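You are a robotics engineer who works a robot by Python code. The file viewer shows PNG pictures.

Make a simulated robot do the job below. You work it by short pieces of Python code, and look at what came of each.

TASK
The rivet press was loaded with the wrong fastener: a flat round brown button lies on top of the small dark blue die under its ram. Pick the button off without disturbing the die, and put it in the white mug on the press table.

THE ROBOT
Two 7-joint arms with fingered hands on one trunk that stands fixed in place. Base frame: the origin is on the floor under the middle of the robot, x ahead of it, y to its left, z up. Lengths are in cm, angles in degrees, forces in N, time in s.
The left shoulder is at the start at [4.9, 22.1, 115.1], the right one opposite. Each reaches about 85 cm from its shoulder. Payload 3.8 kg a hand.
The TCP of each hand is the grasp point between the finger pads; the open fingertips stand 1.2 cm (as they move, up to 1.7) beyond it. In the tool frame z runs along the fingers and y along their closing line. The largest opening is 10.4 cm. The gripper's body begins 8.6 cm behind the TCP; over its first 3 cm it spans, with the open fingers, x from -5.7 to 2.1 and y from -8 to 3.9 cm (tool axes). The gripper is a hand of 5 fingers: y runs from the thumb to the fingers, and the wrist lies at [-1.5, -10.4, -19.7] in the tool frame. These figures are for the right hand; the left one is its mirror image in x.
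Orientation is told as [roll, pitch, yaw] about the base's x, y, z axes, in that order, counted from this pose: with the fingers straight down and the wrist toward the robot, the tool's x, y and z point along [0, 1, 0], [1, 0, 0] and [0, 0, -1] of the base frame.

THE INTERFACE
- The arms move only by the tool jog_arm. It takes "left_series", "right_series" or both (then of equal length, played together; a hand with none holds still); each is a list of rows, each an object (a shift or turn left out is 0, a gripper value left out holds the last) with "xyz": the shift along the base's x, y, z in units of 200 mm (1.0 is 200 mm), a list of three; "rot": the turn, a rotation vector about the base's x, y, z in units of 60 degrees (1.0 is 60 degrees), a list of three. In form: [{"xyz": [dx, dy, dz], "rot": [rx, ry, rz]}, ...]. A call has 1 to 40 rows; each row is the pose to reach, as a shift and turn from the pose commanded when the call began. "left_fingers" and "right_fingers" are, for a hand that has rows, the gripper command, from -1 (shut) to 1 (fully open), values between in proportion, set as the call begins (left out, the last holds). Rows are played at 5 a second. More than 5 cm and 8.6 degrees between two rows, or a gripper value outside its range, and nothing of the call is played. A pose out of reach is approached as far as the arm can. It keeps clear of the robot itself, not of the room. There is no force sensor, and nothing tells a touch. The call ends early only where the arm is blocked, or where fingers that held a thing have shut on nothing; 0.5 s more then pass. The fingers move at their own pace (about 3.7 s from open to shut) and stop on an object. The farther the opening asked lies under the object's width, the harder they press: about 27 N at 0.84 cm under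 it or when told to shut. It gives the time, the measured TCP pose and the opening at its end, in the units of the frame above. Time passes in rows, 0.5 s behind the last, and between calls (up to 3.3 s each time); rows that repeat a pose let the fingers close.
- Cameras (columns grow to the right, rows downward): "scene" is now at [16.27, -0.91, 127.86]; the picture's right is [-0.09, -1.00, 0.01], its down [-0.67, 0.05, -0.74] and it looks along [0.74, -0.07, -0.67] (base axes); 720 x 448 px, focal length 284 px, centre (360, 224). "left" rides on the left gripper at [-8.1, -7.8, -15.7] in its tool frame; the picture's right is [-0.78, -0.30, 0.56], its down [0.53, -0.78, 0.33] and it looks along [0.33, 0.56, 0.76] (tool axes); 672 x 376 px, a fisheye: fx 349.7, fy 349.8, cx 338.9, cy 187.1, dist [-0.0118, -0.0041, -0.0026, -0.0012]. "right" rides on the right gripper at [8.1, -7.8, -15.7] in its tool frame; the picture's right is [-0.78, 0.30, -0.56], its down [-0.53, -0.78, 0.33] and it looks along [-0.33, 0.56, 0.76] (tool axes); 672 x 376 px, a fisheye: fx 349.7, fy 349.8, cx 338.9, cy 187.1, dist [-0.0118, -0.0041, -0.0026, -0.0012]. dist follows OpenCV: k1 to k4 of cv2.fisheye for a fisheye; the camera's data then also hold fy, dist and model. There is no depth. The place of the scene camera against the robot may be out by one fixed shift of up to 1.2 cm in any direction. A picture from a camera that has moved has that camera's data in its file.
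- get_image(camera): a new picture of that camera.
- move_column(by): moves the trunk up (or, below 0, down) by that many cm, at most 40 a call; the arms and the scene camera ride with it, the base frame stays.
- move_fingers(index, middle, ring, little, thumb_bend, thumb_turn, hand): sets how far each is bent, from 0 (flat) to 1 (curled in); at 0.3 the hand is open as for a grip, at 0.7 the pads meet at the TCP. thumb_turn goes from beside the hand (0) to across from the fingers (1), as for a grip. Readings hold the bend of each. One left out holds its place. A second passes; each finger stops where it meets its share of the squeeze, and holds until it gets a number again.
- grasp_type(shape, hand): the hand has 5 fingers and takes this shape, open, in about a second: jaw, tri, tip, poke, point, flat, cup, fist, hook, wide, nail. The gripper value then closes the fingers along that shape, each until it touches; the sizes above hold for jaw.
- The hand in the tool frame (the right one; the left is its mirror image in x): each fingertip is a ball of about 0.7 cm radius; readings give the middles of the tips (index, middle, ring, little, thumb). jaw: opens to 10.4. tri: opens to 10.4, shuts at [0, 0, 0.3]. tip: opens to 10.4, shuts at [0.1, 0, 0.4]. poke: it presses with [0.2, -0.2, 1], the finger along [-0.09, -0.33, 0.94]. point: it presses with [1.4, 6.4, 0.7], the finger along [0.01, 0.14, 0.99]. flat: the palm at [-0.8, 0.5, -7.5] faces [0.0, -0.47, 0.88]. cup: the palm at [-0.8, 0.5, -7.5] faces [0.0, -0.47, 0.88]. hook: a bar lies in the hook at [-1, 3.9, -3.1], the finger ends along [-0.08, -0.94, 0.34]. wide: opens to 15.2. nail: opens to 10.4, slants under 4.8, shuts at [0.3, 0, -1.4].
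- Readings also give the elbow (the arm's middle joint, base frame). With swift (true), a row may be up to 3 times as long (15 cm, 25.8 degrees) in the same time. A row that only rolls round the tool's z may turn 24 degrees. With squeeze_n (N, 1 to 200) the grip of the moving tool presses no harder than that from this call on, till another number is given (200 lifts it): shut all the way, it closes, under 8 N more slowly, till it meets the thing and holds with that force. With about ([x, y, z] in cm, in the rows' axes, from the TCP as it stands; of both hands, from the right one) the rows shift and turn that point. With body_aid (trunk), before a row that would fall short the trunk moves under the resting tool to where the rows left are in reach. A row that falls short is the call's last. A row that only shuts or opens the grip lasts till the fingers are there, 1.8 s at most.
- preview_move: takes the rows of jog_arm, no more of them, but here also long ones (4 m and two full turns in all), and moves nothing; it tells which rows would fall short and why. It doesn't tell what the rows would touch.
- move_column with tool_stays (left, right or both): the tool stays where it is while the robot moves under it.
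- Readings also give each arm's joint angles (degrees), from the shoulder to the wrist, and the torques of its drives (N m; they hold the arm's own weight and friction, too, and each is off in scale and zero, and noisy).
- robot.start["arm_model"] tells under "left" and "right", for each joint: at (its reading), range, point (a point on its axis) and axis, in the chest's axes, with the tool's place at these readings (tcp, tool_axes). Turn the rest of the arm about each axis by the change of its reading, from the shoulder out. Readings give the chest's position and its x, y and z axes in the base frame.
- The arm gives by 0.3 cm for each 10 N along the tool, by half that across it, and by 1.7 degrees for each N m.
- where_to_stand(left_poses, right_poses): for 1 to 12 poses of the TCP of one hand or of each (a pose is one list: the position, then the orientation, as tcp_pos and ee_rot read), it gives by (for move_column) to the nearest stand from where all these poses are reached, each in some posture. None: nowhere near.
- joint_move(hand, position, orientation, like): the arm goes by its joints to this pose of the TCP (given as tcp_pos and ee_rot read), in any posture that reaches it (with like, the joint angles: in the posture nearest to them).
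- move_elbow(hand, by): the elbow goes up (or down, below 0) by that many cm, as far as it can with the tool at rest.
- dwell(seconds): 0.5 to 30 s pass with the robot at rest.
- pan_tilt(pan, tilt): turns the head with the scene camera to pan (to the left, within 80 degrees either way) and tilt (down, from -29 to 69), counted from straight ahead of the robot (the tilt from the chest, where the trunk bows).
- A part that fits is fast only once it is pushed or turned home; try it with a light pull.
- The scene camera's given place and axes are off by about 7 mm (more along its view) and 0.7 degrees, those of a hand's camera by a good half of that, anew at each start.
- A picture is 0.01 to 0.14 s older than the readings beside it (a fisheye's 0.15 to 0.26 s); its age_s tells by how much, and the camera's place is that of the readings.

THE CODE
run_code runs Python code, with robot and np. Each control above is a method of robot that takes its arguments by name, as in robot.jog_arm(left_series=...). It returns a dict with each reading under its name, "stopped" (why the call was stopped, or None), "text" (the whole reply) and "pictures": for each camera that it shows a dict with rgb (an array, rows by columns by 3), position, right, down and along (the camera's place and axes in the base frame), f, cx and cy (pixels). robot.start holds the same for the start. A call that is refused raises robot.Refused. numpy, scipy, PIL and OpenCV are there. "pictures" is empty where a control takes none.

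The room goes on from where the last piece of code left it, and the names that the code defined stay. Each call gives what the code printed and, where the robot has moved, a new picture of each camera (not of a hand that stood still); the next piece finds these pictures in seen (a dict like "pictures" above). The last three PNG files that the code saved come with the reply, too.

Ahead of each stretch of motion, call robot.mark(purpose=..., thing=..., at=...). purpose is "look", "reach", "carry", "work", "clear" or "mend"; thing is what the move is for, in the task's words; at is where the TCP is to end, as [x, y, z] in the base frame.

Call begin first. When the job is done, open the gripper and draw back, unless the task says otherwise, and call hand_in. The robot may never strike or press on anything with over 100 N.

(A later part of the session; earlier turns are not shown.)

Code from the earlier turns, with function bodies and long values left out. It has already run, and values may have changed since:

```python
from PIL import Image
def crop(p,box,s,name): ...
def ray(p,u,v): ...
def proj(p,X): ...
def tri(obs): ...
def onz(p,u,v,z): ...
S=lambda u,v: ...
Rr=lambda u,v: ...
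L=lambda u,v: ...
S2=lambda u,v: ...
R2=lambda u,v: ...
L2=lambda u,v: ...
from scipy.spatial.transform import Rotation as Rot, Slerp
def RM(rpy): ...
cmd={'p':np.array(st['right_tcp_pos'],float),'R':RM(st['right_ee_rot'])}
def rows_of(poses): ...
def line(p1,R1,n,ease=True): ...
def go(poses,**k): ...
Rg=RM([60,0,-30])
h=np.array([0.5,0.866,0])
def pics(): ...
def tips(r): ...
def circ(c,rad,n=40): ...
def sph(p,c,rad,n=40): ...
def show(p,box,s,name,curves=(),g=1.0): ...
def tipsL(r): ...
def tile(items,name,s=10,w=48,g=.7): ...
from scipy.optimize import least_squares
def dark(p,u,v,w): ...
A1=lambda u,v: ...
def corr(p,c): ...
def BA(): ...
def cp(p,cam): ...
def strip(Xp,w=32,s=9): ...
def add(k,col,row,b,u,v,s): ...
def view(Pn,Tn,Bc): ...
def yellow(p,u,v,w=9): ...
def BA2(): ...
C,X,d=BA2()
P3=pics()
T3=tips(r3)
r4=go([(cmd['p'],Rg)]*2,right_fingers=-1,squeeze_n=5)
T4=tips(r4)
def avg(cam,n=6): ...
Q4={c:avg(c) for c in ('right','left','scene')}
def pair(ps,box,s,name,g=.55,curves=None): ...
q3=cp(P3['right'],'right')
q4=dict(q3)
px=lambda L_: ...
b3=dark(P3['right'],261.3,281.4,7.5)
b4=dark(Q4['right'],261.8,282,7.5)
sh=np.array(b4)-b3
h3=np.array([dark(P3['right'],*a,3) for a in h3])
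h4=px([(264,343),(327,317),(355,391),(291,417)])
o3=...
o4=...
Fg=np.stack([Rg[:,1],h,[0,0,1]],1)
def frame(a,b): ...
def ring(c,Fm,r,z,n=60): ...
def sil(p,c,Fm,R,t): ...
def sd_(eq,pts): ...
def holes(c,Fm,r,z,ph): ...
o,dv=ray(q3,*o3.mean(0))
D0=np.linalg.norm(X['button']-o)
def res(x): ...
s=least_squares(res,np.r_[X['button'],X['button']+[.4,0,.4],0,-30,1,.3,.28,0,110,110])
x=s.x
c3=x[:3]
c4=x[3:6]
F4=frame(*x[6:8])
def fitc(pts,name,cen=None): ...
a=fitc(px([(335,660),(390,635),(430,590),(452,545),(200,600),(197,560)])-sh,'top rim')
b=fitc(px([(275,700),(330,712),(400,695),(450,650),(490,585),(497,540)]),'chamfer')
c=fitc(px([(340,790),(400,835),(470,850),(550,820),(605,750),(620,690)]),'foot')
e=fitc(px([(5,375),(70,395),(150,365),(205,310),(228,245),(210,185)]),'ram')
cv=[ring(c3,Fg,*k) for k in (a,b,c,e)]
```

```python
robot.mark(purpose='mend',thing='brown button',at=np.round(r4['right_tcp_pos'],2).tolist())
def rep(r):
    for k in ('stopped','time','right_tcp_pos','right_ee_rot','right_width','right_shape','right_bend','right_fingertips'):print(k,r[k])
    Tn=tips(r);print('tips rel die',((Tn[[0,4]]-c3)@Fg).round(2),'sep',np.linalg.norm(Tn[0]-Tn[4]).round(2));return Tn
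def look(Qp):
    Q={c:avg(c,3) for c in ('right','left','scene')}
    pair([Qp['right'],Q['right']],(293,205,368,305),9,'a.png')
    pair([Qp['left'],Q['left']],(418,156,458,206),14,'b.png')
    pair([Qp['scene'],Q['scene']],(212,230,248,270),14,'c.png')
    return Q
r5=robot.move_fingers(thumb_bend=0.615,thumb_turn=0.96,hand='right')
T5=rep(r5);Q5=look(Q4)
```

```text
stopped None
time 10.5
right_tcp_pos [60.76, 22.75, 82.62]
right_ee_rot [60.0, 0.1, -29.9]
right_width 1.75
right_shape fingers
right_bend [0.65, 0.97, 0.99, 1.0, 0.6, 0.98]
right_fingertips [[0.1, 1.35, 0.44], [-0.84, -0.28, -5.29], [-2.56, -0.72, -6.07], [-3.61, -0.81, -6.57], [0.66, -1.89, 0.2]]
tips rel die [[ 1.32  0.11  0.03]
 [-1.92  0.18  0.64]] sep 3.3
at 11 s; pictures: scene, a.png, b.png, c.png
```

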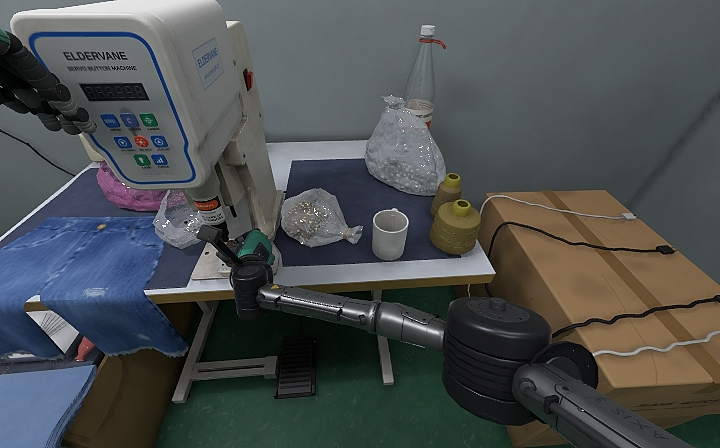

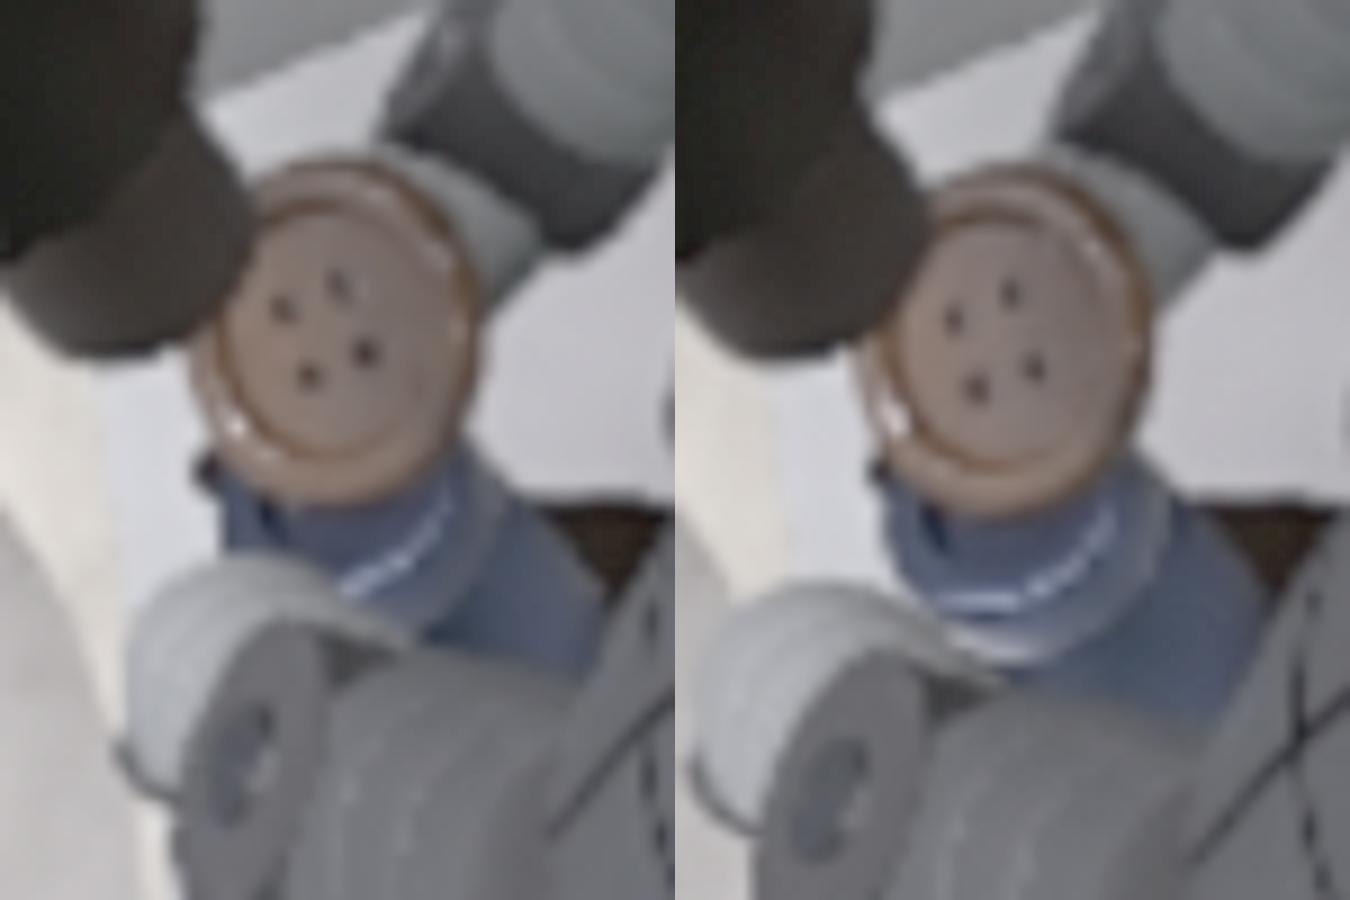

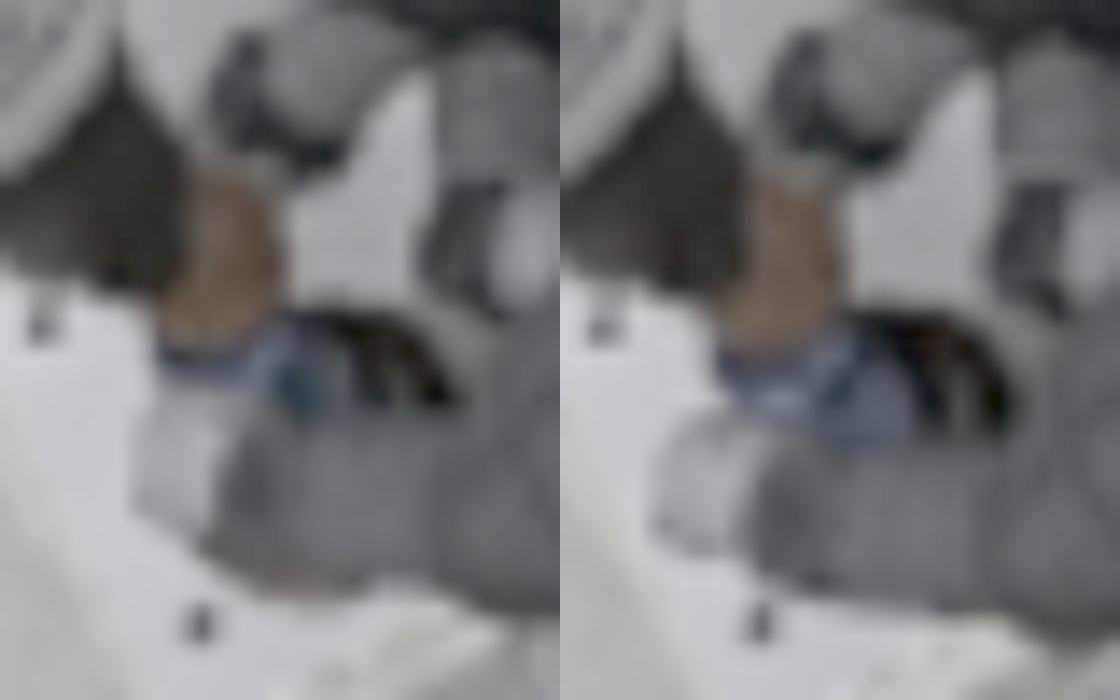

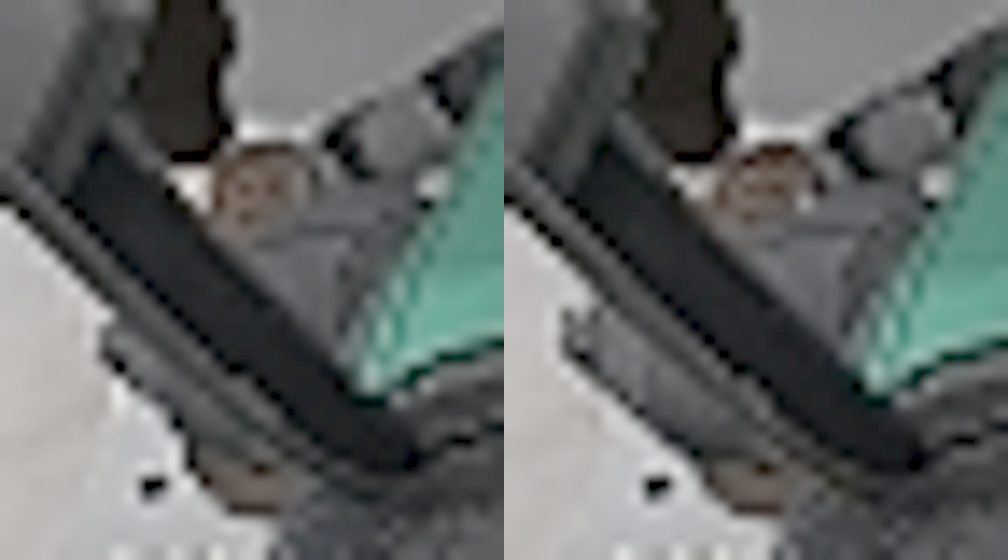

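```python
pxr=lambda L_:np.array([(293+(u-675)/9-.5,205+v/9-.5) for u,v in L_])
def fitb(Q,hl,ol,x0,cam=None):
    q=cam or q3
    shf=np.array(dark(Q['right'],261.8,282,7.5))-b3 if cam is None else 0
    hh=np.array([dark(Q['right'],*a,3) for a in pxr(hl)])-shf if hl else None; oo=pxr(ol)-shf
    def rs(y):
        Fm=frame(y[3],y[4]);c=c3+Fg@y[:3]
        r=list(sd_(sil(q,c,Fm,1.08,.25),oo)/.4)
        if hl:r+=list(((proj(q,holes(c,Fm,.31,.05,y[5]))-hh)/.25).ravel())
        else:r.append(y[5]-x0[5])
        return np.array(r)
    s=least_squares(rs,x0);y=s.x;n=frame(y[3],y[4])[:,2]@Fg
    print('shift',shf,'chi2',round(2*s.cost,1),y.round(2),'n',n.round(2),'tilt',np.degrees(np.arccos(n[2])).round(1));return y,n
y5,n5=fitb(Q5,[(953,320),(1011,294),(1034,366),(977,389)],[(1030,163),(1090,182),(1135,240),(1155,320),(1148,400),(1115,465),(1060,512),(1000,523),(940,505),(888,460),(862,400),(857,350),(950,190)],[.59,-.14,.54,-5,-31,68])
def contact(y,n,Pt,r):
    u=np.array([0,0,1])-n[2]*n;u/=np.linalg.norm(u);v=np.cross(n,u);d=np.array(Pt)-y[:3]
    return np.round([d@u,d@v,abs(d@n)-.125-r],2)
print('index',contact(y5,n5,[1.32,.1,.03],.66))
for dx in (0,.2,.35,.5):
    for c in (-1.2,-.9,-.6,-.3):
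        print(dx,c,contact(y5,n5,[c,.2+dx*.5,.62+dx*.866],.78))
tile([(cp(Q5['right'],'right'),T5[4])],'a.png',s=9,w=100)
```

```text
shift [0.29149077 0.60893797] chi2 24.9 [  0.4   -0.29   0.74  -5.93 -27.68  67.69] n [-0.46  0.1   0.88] tilt 28.3
index [0.38 0.58 0.23]
0 -1.2 [-1.53  0.15 -0.22]
0 -0.9 [-1.27  0.21 -0.36]
0 -0.6 [-1.01  0.27 -0.5 ]
0 -0.3 [-0.75  0.33 -0.63]
0.2 -1.2 [-1.46  0.24 -0.05]
0.2 -0.9 [-1.21  0.31 -0.19]
0.2 -0.6 [-0.95  0.37 -0.33]
0.2 -0.3 [-0.69  0.43 -0.47]
0.35 -1.2 [-1.42  0.32  0.07]
0.35 -0.9 [-1.16  0.38 -0.07]
0.35 -0.6 [-0.9   0.44 -0.21]
0.35 -0.3 [-0.64  0.51 -0.35]
0.5 -1.2 [-1.37  0.39  0.19]
0.5 -0.9 [-1.11  0.45  0.05]
0.5 -0.6 [-0.85  0.52 -0.09]
0.5 -0.3 [-0.59  0.58 -0.23]
(257, 230, 357, 330) (np.float64(307.4), np.float64(280.54))
at 11 s; pictures: a.png
```

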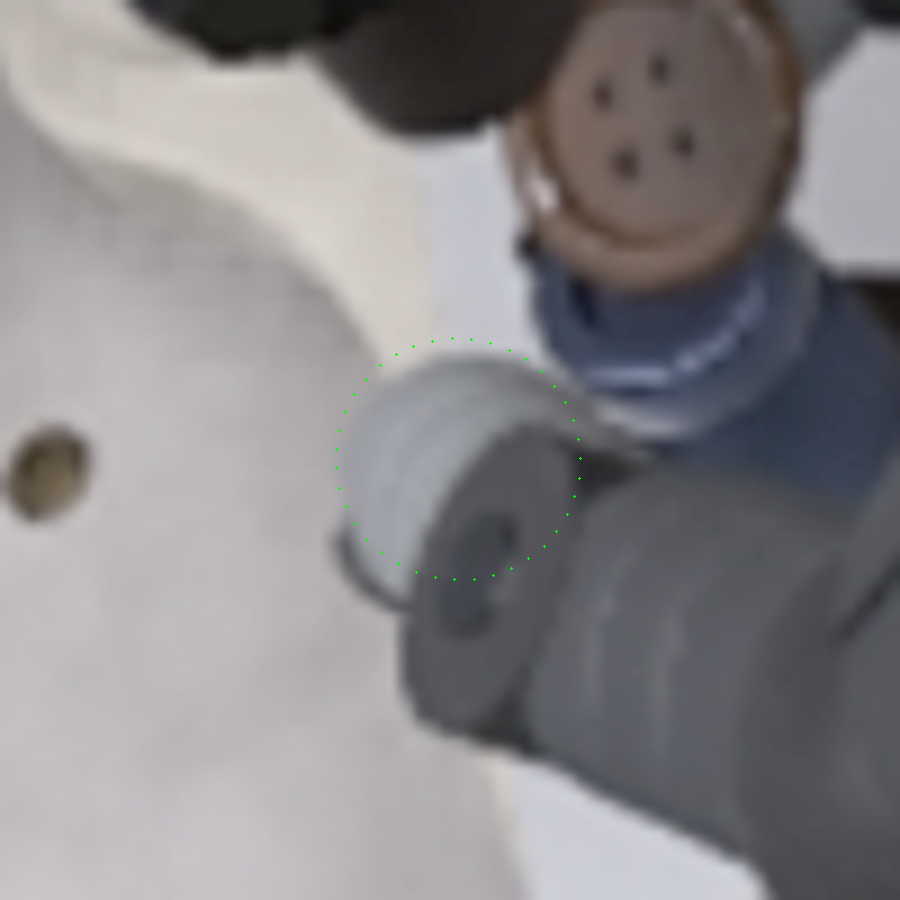

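```python
r6=robot.move_fingers(thumb_bend=0.705,thumb_turn=0.942,hand='right')
T6=rep(r6);Q6=look(Q5)
```

```text
stopped None
time 11.9
right_tcp_pos [60.75, 22.76, 82.63]
right_ee_rot [60.0, 0.1, -29.9]
right_width 1.02
right_shape fingers
right_bend [0.65, 0.97, 0.99, 1.0, 0.69, 0.97]
right_fingertips [[0.1, 1.35, 0.44], [-0.84, -0.28, -5.29], [-2.56, -0.72, -6.07], [-3.61, -0.81, -6.57], [0.81, -1.13, 0.44]]
tips rel die [[ 1.31  0.11  0.04]
 [-1.17  0.46  0.66]] sep 2.58
at 12 s; pictures: scene, right, a.png, b.png, c.png
```

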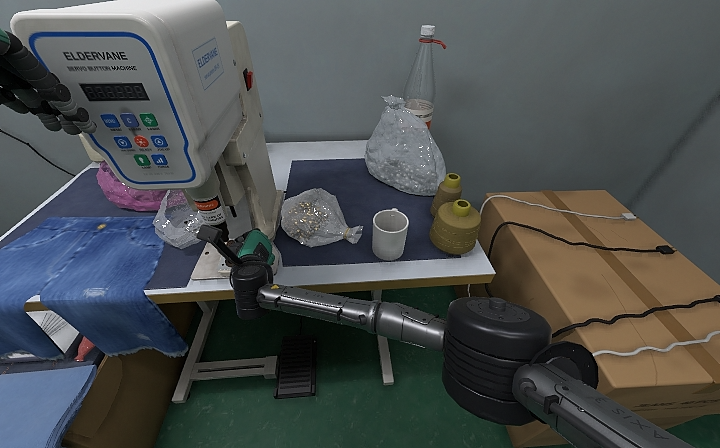

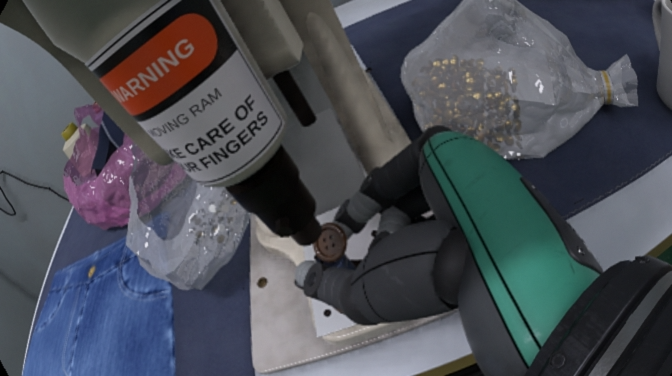

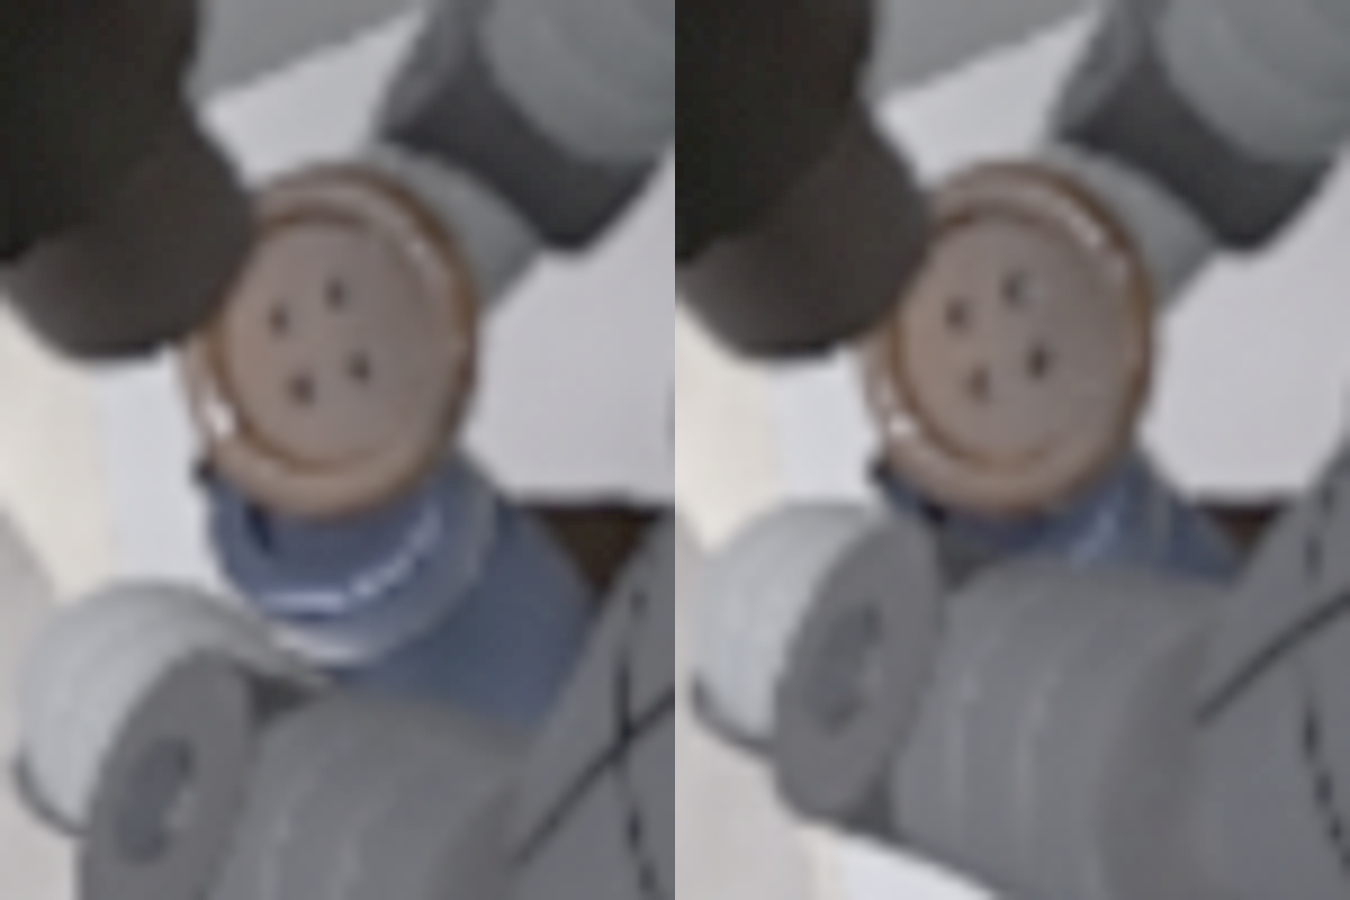

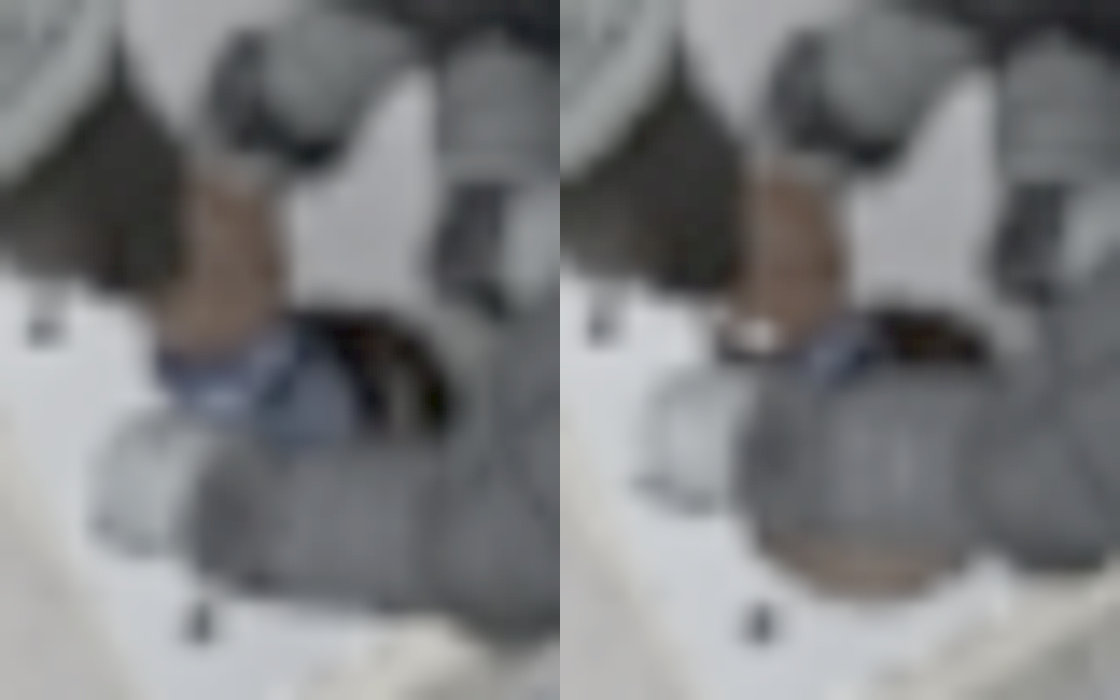

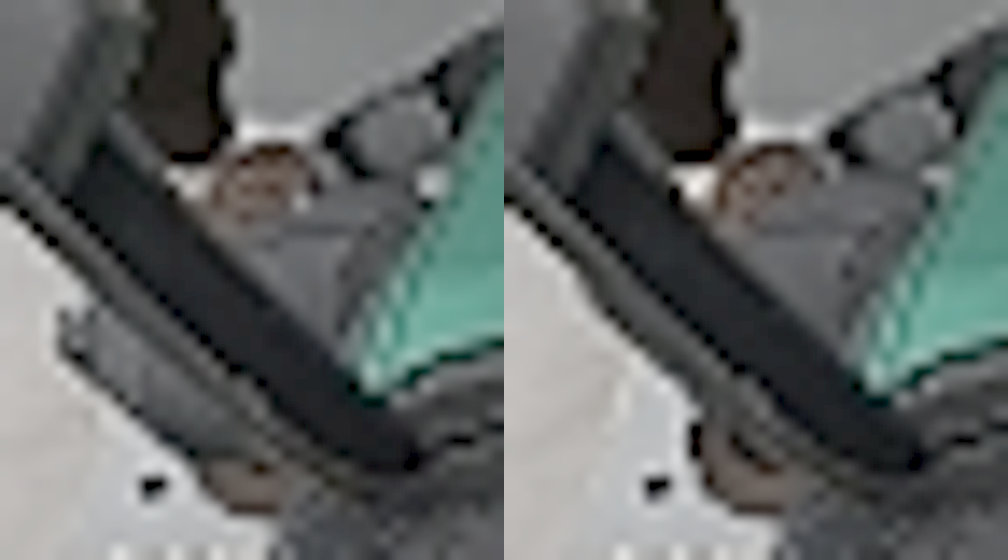

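```python
r7=go(line(cmd['p']+Fg@[-0.15,-0.17,0.25],Rg,4))
T7=rep(r7);Q7=look(Q6)
```

```text
stopped None
time 13.1
right_tcp_pos [60.74, 22.7, 82.88]
right_ee_rot [60.0, 0.1, -30.0]
right_width 0.86
right_shape fingers
right_bend [0.65, 0.97, 0.99, 1.0, 0.7, 0.98]
right_fingertips [[0.1, 1.35, 0.44], [-0.84, -0.28, -5.29], [-2.56, -0.72, -6.07], [-3.61, -0.81, -6.57], [0.85, -1.04, 0.33]]
tips rel die [[ 1.33  0.05  0.29]
 [-1.06  0.33  1.  ]] sep 2.51
at 13 s; pictures: scene, a.png, b.png, c.png
```

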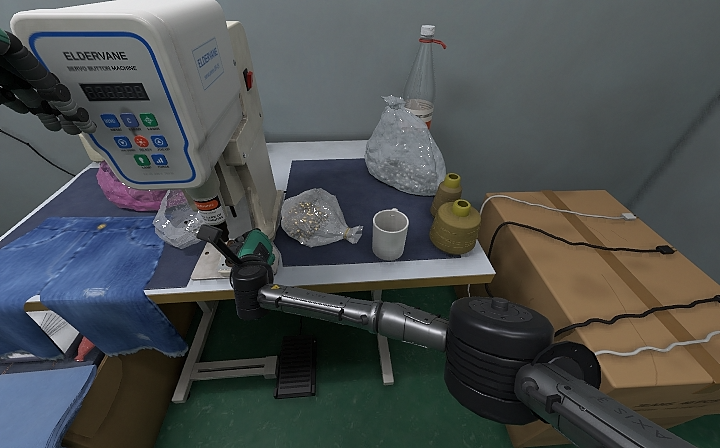

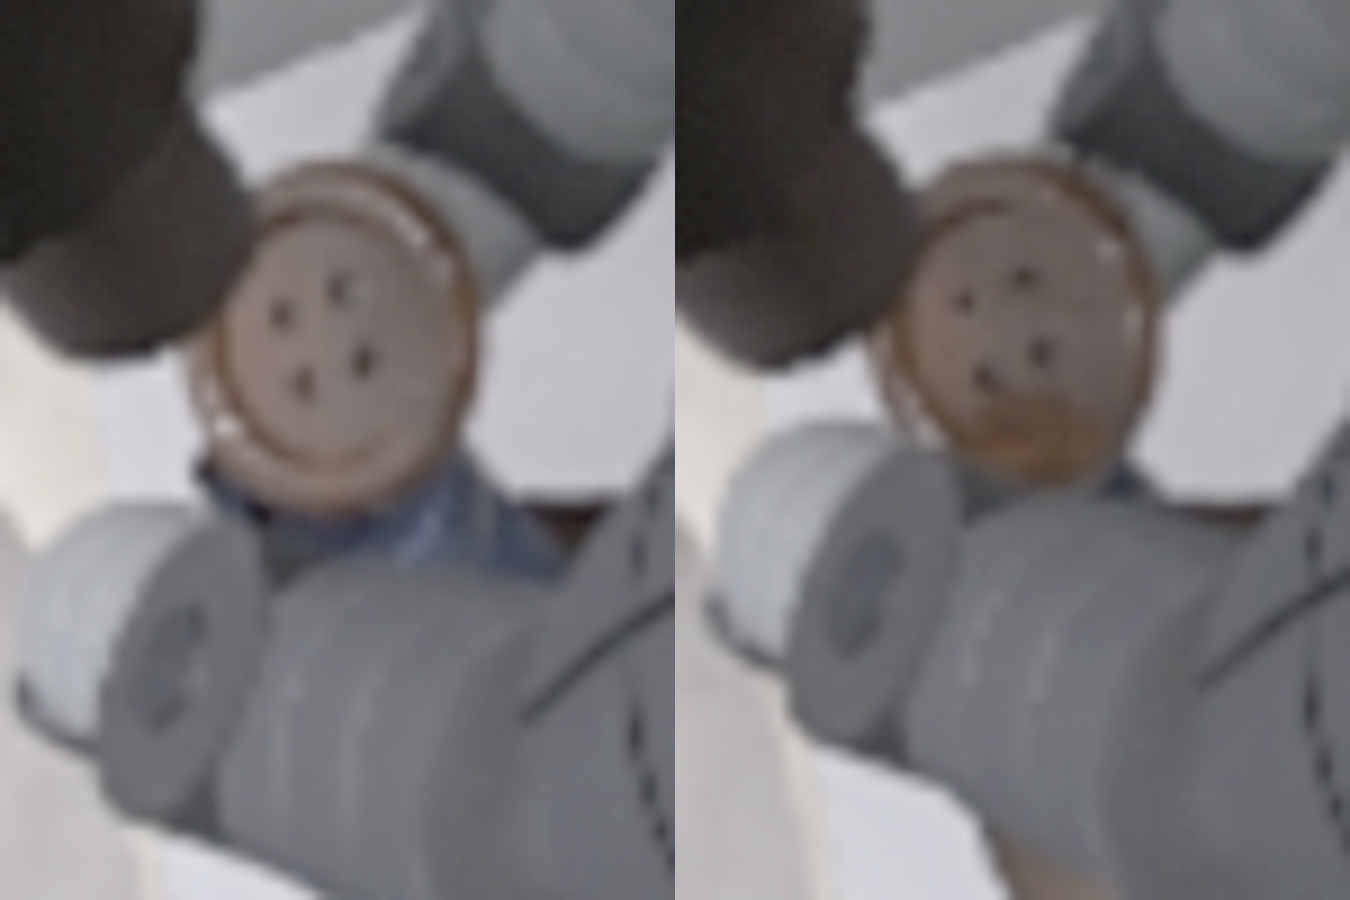

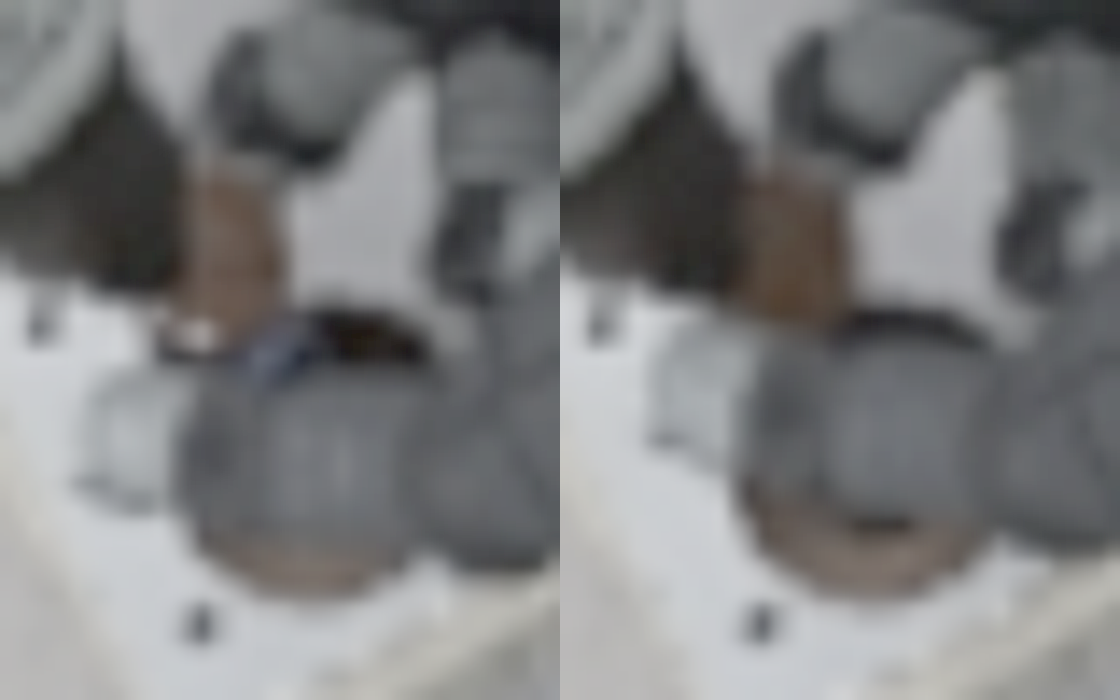

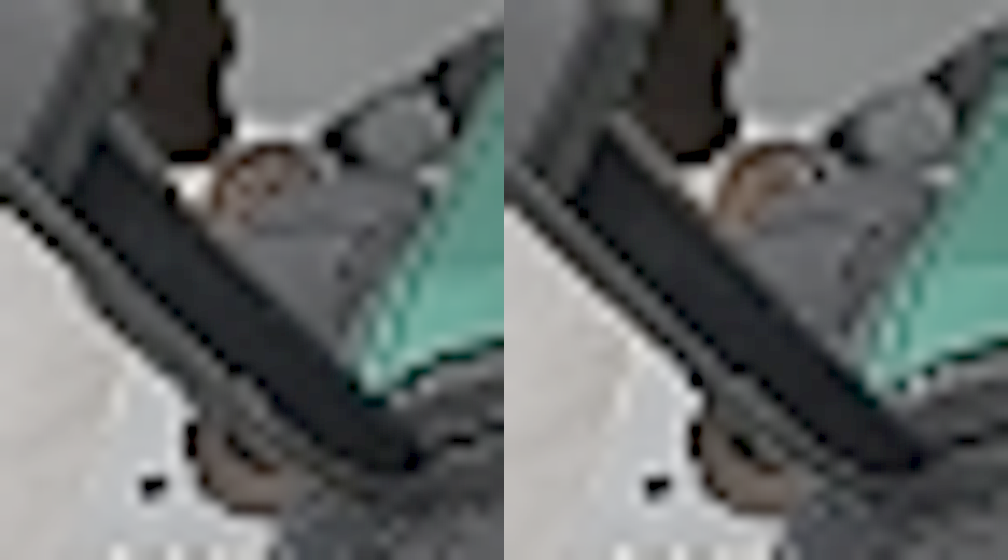

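```python
pv=robot.preview_move(right_series=[{'xyz':[0,0,0]}]);print(pv.keys(),pv['text'])
print(T7[[0,4]].round(2))
Q7b={c:avg(c,3) for c in ('right','left','scene')}
qs=[cp(Q['right'],'right') for Q in (Q5,Q6,Q7b)]
pair(qs,(285,205,365,310),6,'a.png',curves=[[sph(q,Tn[0],.66),sph(q,Tn[4],.78)] for q,Tn in zip(qs,(T5,T6,T7))])
qs=[cp(Q['left'],'left') for Q in (Q5,Q6,Q7b)]
pair(qs,(418,156,458,206),12,'b.png',curves=[[sph(q,Tn[0],.66),sph(q,Tn[4],.78)] for q,Tn in zip(qs,(T5,T6,T7))])
show(Q7b['right'],(230,130,480,360),4,'c.png',g=.6)
for Q in (Q4,Q5,Q6,Q7,Q7b): print(np.round(dark(Q['right'],261,282,7.5),2),Q['right']['position'],proj(cp(Q['right'],'right'),X['boltL']).round(2))
```

```text
dict_keys(['stopped', 'text', 'every row is in reach', 'right fingertips at the last pose, as now bent (base frame)', 'pictures']) every row is in reach
right fingertips at the last pose, as now bent (base frame): [[62.0, 22.4, 82.8], [57.9, 18.5, 84.8], [56.8, 17.4, 83.8], [56.2, 16.6, 83.1], [60.1, 23.7, 83.4]]
[[62.12 22.4  82.74]
 [60.2  23.84 83.45]]
[261.7  281.88] [49.32 18.39 97.39] [[259.8  280.56]]
[261.6  281.96] [49.33 18.41 97.38] [[259.94 280.46]]
[261.66 281.9 ] [49.32 18.42 97.39] [[260.19 280.37]]
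[261.49 282.02] [49.19 18.23 97.58] [[259.89 280.77]]
[261.49 282.01] [49.19 18.23 97.58] [[259.89 280.77]]
at 13 s; pictures: scene, a.png, b.png, c.png
```

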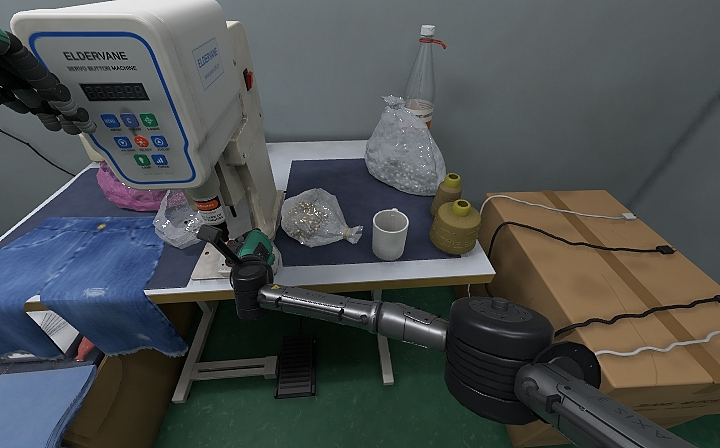

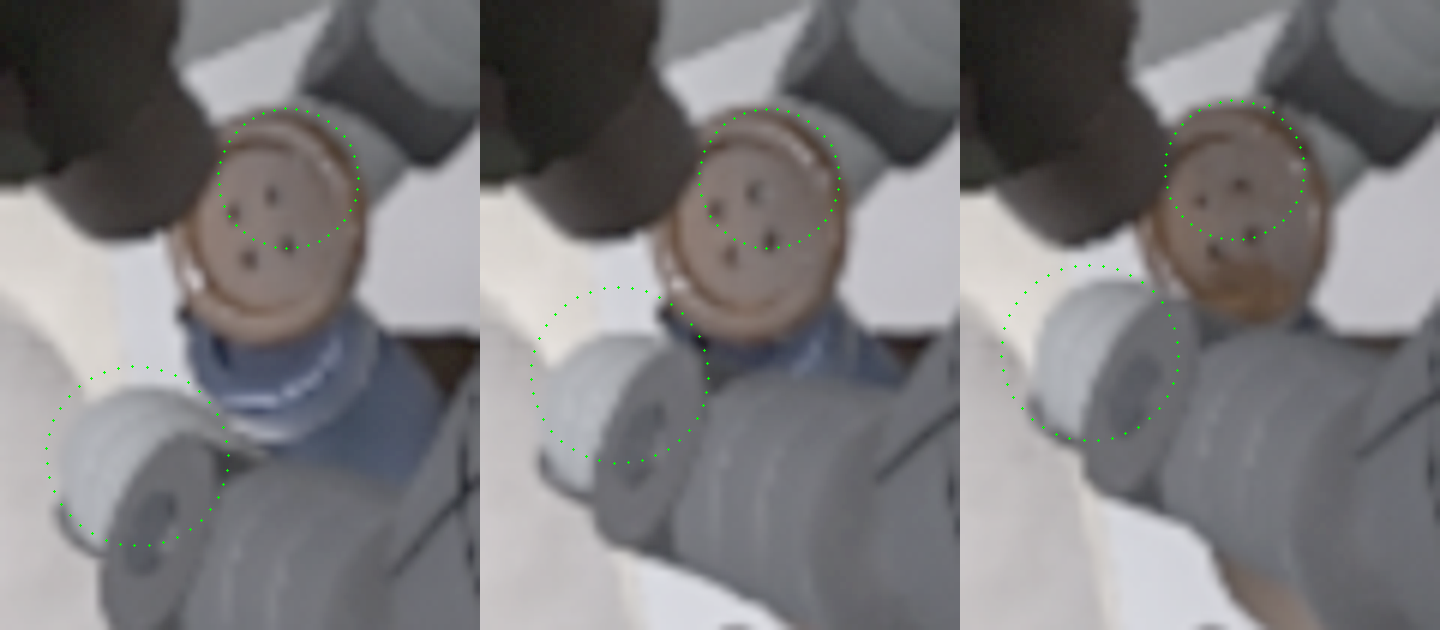

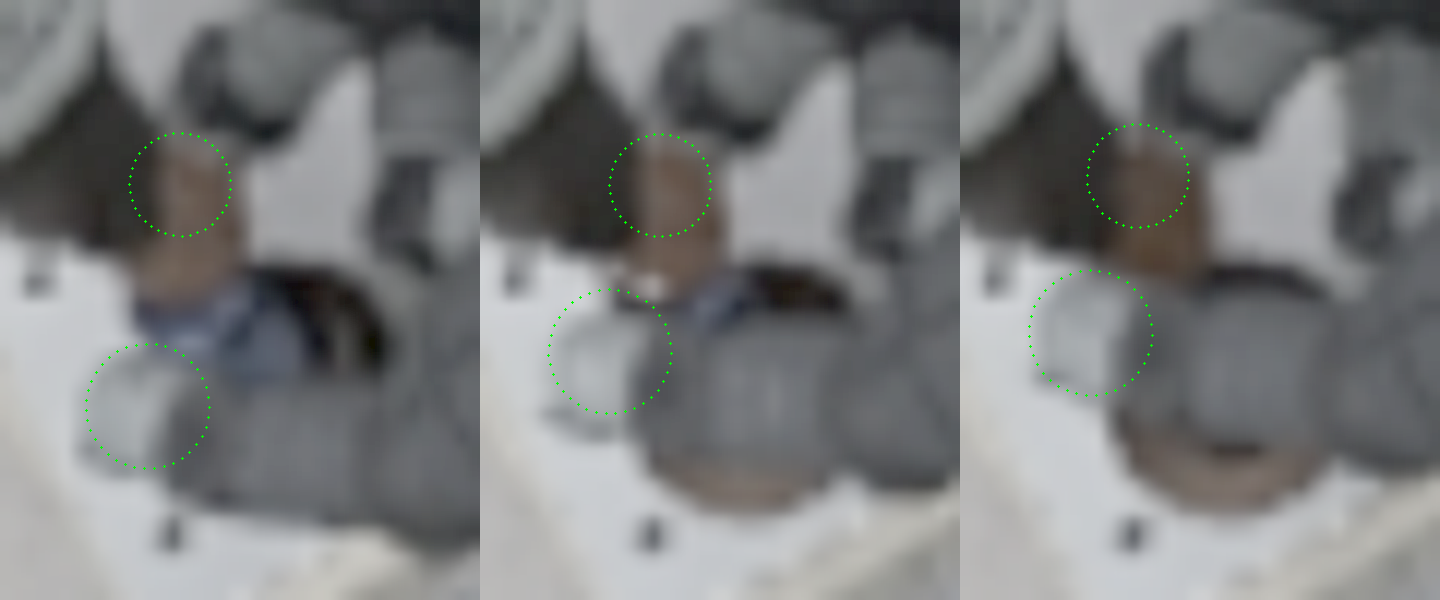

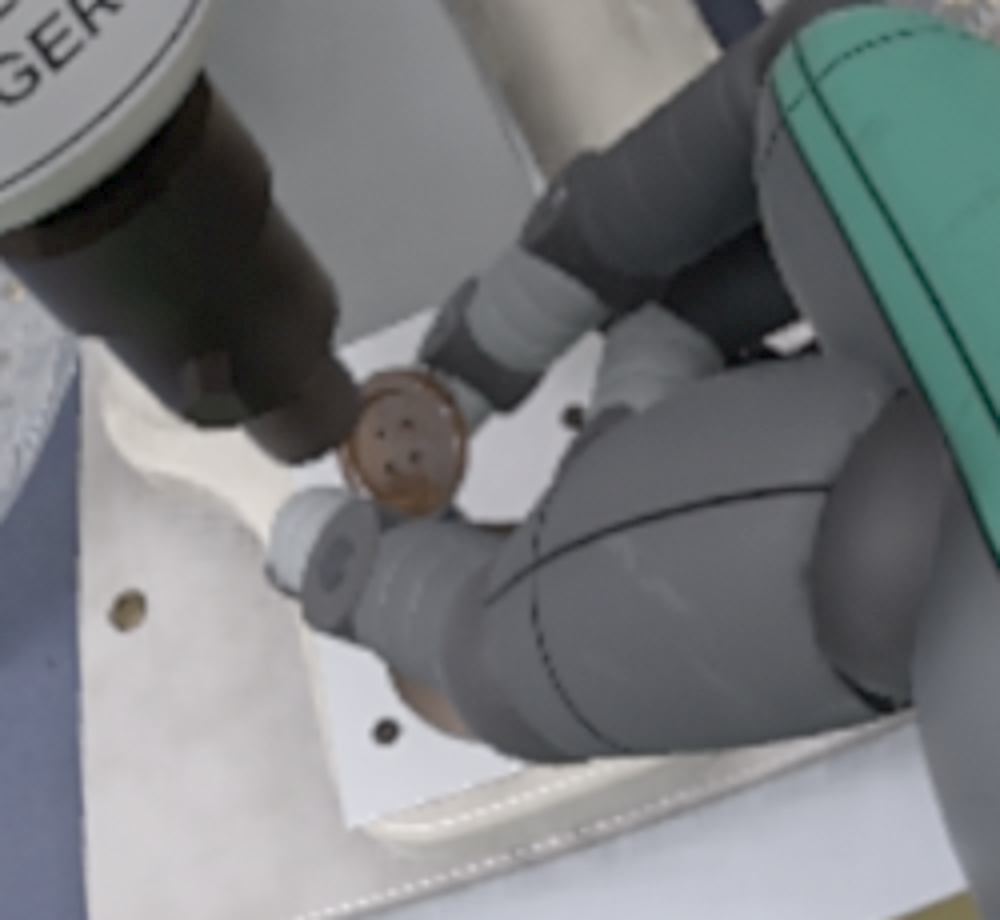

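```python
q7=dict(q3);q7['position']=q3['position']+Fg@[-0.05,-0.15,0.24]
y7,n7=fitb(Q7b,[(964,301),(1023,277),(1041,352),(985,375)],[(1020,158),(1090,178),(1140,240),(1161,320),(1152,400),(1120,460),(1070,490),(890,415),(867,350),(925,190),(970,163)],[.59,-.14,.54,-5,-40,68],cam=q7)
r8=robot.move_fingers(thumb_bend=0.735,hand='right')
T8=rep(r8)
```

```text
shift 0 chi2 63.0 [  0.5   -0.39   0.8   -7.32 -32.15  66.84] n [-0.53  0.12  0.84] tilt 33.0
stopped None
time 14.0
right_tcp_pos [60.73, 22.68, 82.89]
right_ee_rot [59.9, 0.0, -29.9]
right_width 0.34
right_shape fingers
right_bend [0.65, 0.97, 0.99, 1.0, 0.73, 0.98]
right_fingertips [[0.1, 1.35, 0.44], [-0.84, -0.28, -5.29], [-2.56, -0.72, -6.07], [-3.61, -0.81, -6.57], [0.85, -0.36, 0.23]]
tips rel die [[ 1.33  0.03  0.3 ]
 [-0.38  0.22  1.06]] sep 1.88
at 14 s; pictures: scene, right
```

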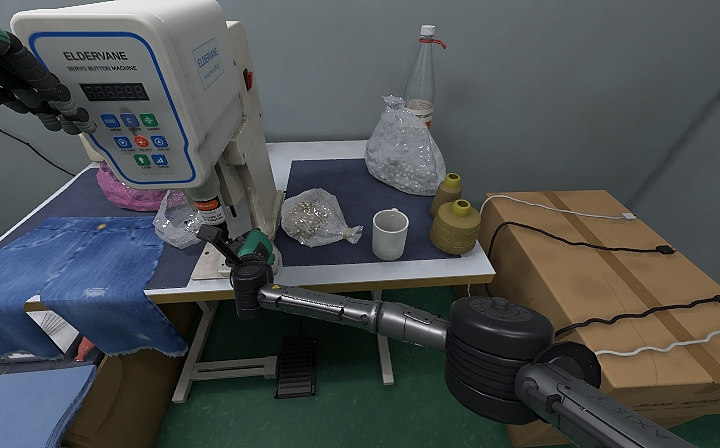

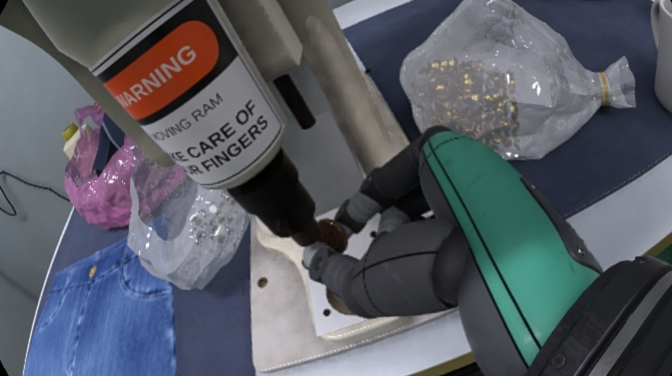

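```python
Q8=look(Q7b)
```

```text
at 14 s; pictures: a.png, b.png, c.png
```

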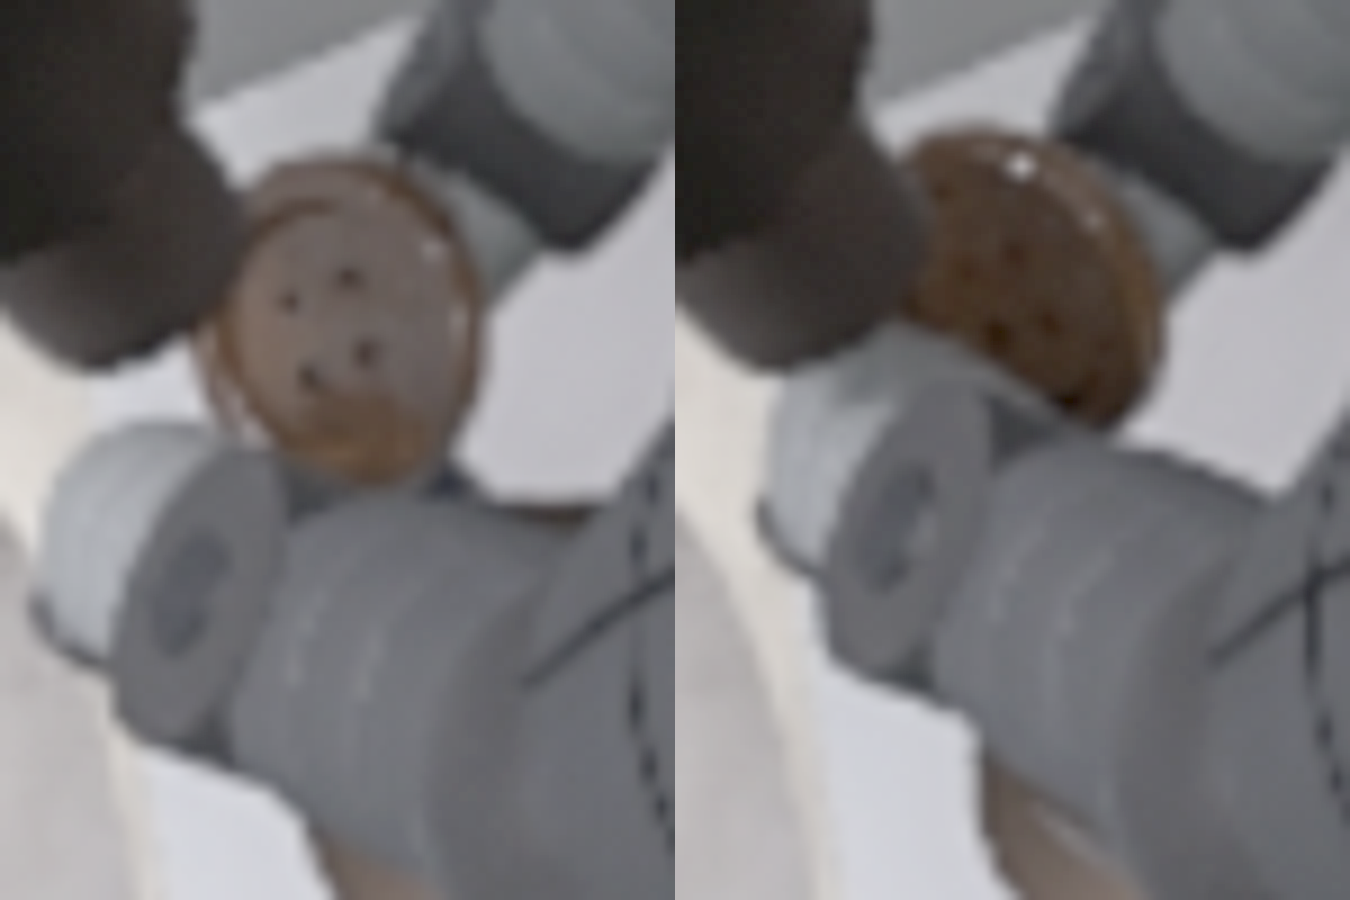

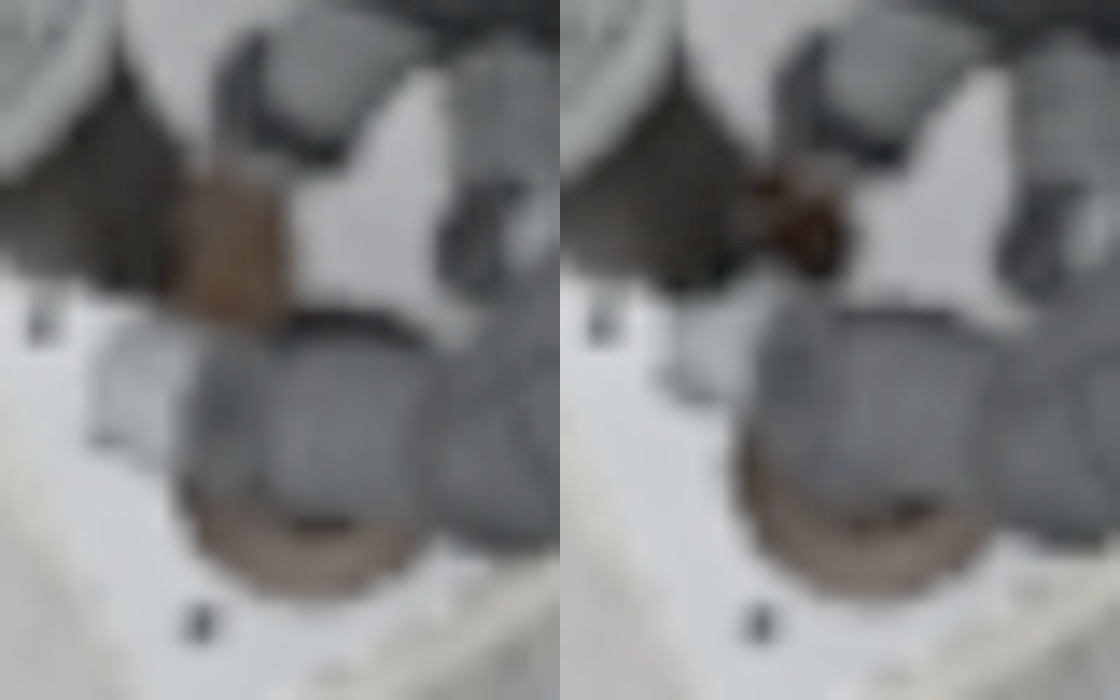

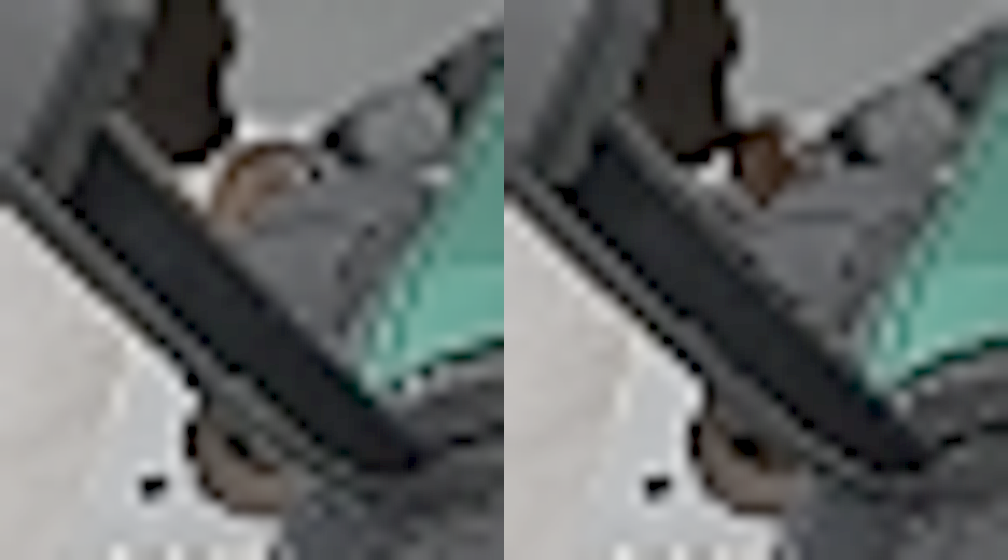

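```python
y8,n8=fitb(Q8,[(964,275),(1013,252),(1050,322),(997,335)],[(985,128),(1050,146),(1110,196),(1149,270),(1165,335),(1149,395),(1110,427),(917,151)],[.7,-.14,.8,-5,-55,68],cam=q7)
print(contact(y8,n8,[1.28,0,.3],.66),contact(y8,n8,[-.43,.15,.95],.78))
r9=robot.move_fingers(thumb_bend=0.76,hand='right')
T9=rep(r9)
```

```text
shift 0 chi2 12.7 [ 1.010e+00 -1.000e-02  3.700e-01 -5.820e+00 -5.399e+01  6.284e+01] n [-0.81  0.09  0.58] tilt 54.3
[ 0.1   0.04 -0.52] [-0.37  0.    0.61]
stopped None
time 15.2
right_tcp_pos [60.73, 22.68, 82.89]
right_ee_rot [59.9, 0.0, -29.9]
right_width 0.06
right_shape fingers
right_bend [0.63, 0.96, 0.99, 1.0, 0.74, 0.97]
right_fingertips [[0.05, 1.46, 0.43], [-0.84, -0.28, -5.29], [-2.56, -0.72, -6.07], [-3.61, -0.81, -6.57], [0.96, 0.31, -0.03]]
tips rel die [[ 1.44 -0.    0.27]
 [ 0.29  0.06  1.28]] sep 1.54
at 15 s; pictures: scene
```

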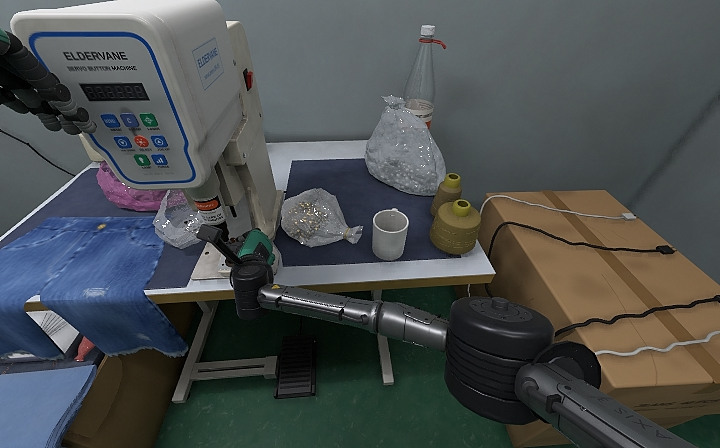

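```python
Q9=look(Q8)
```

```text
at 15 s; pictures: a.png, b.png, c.png
```

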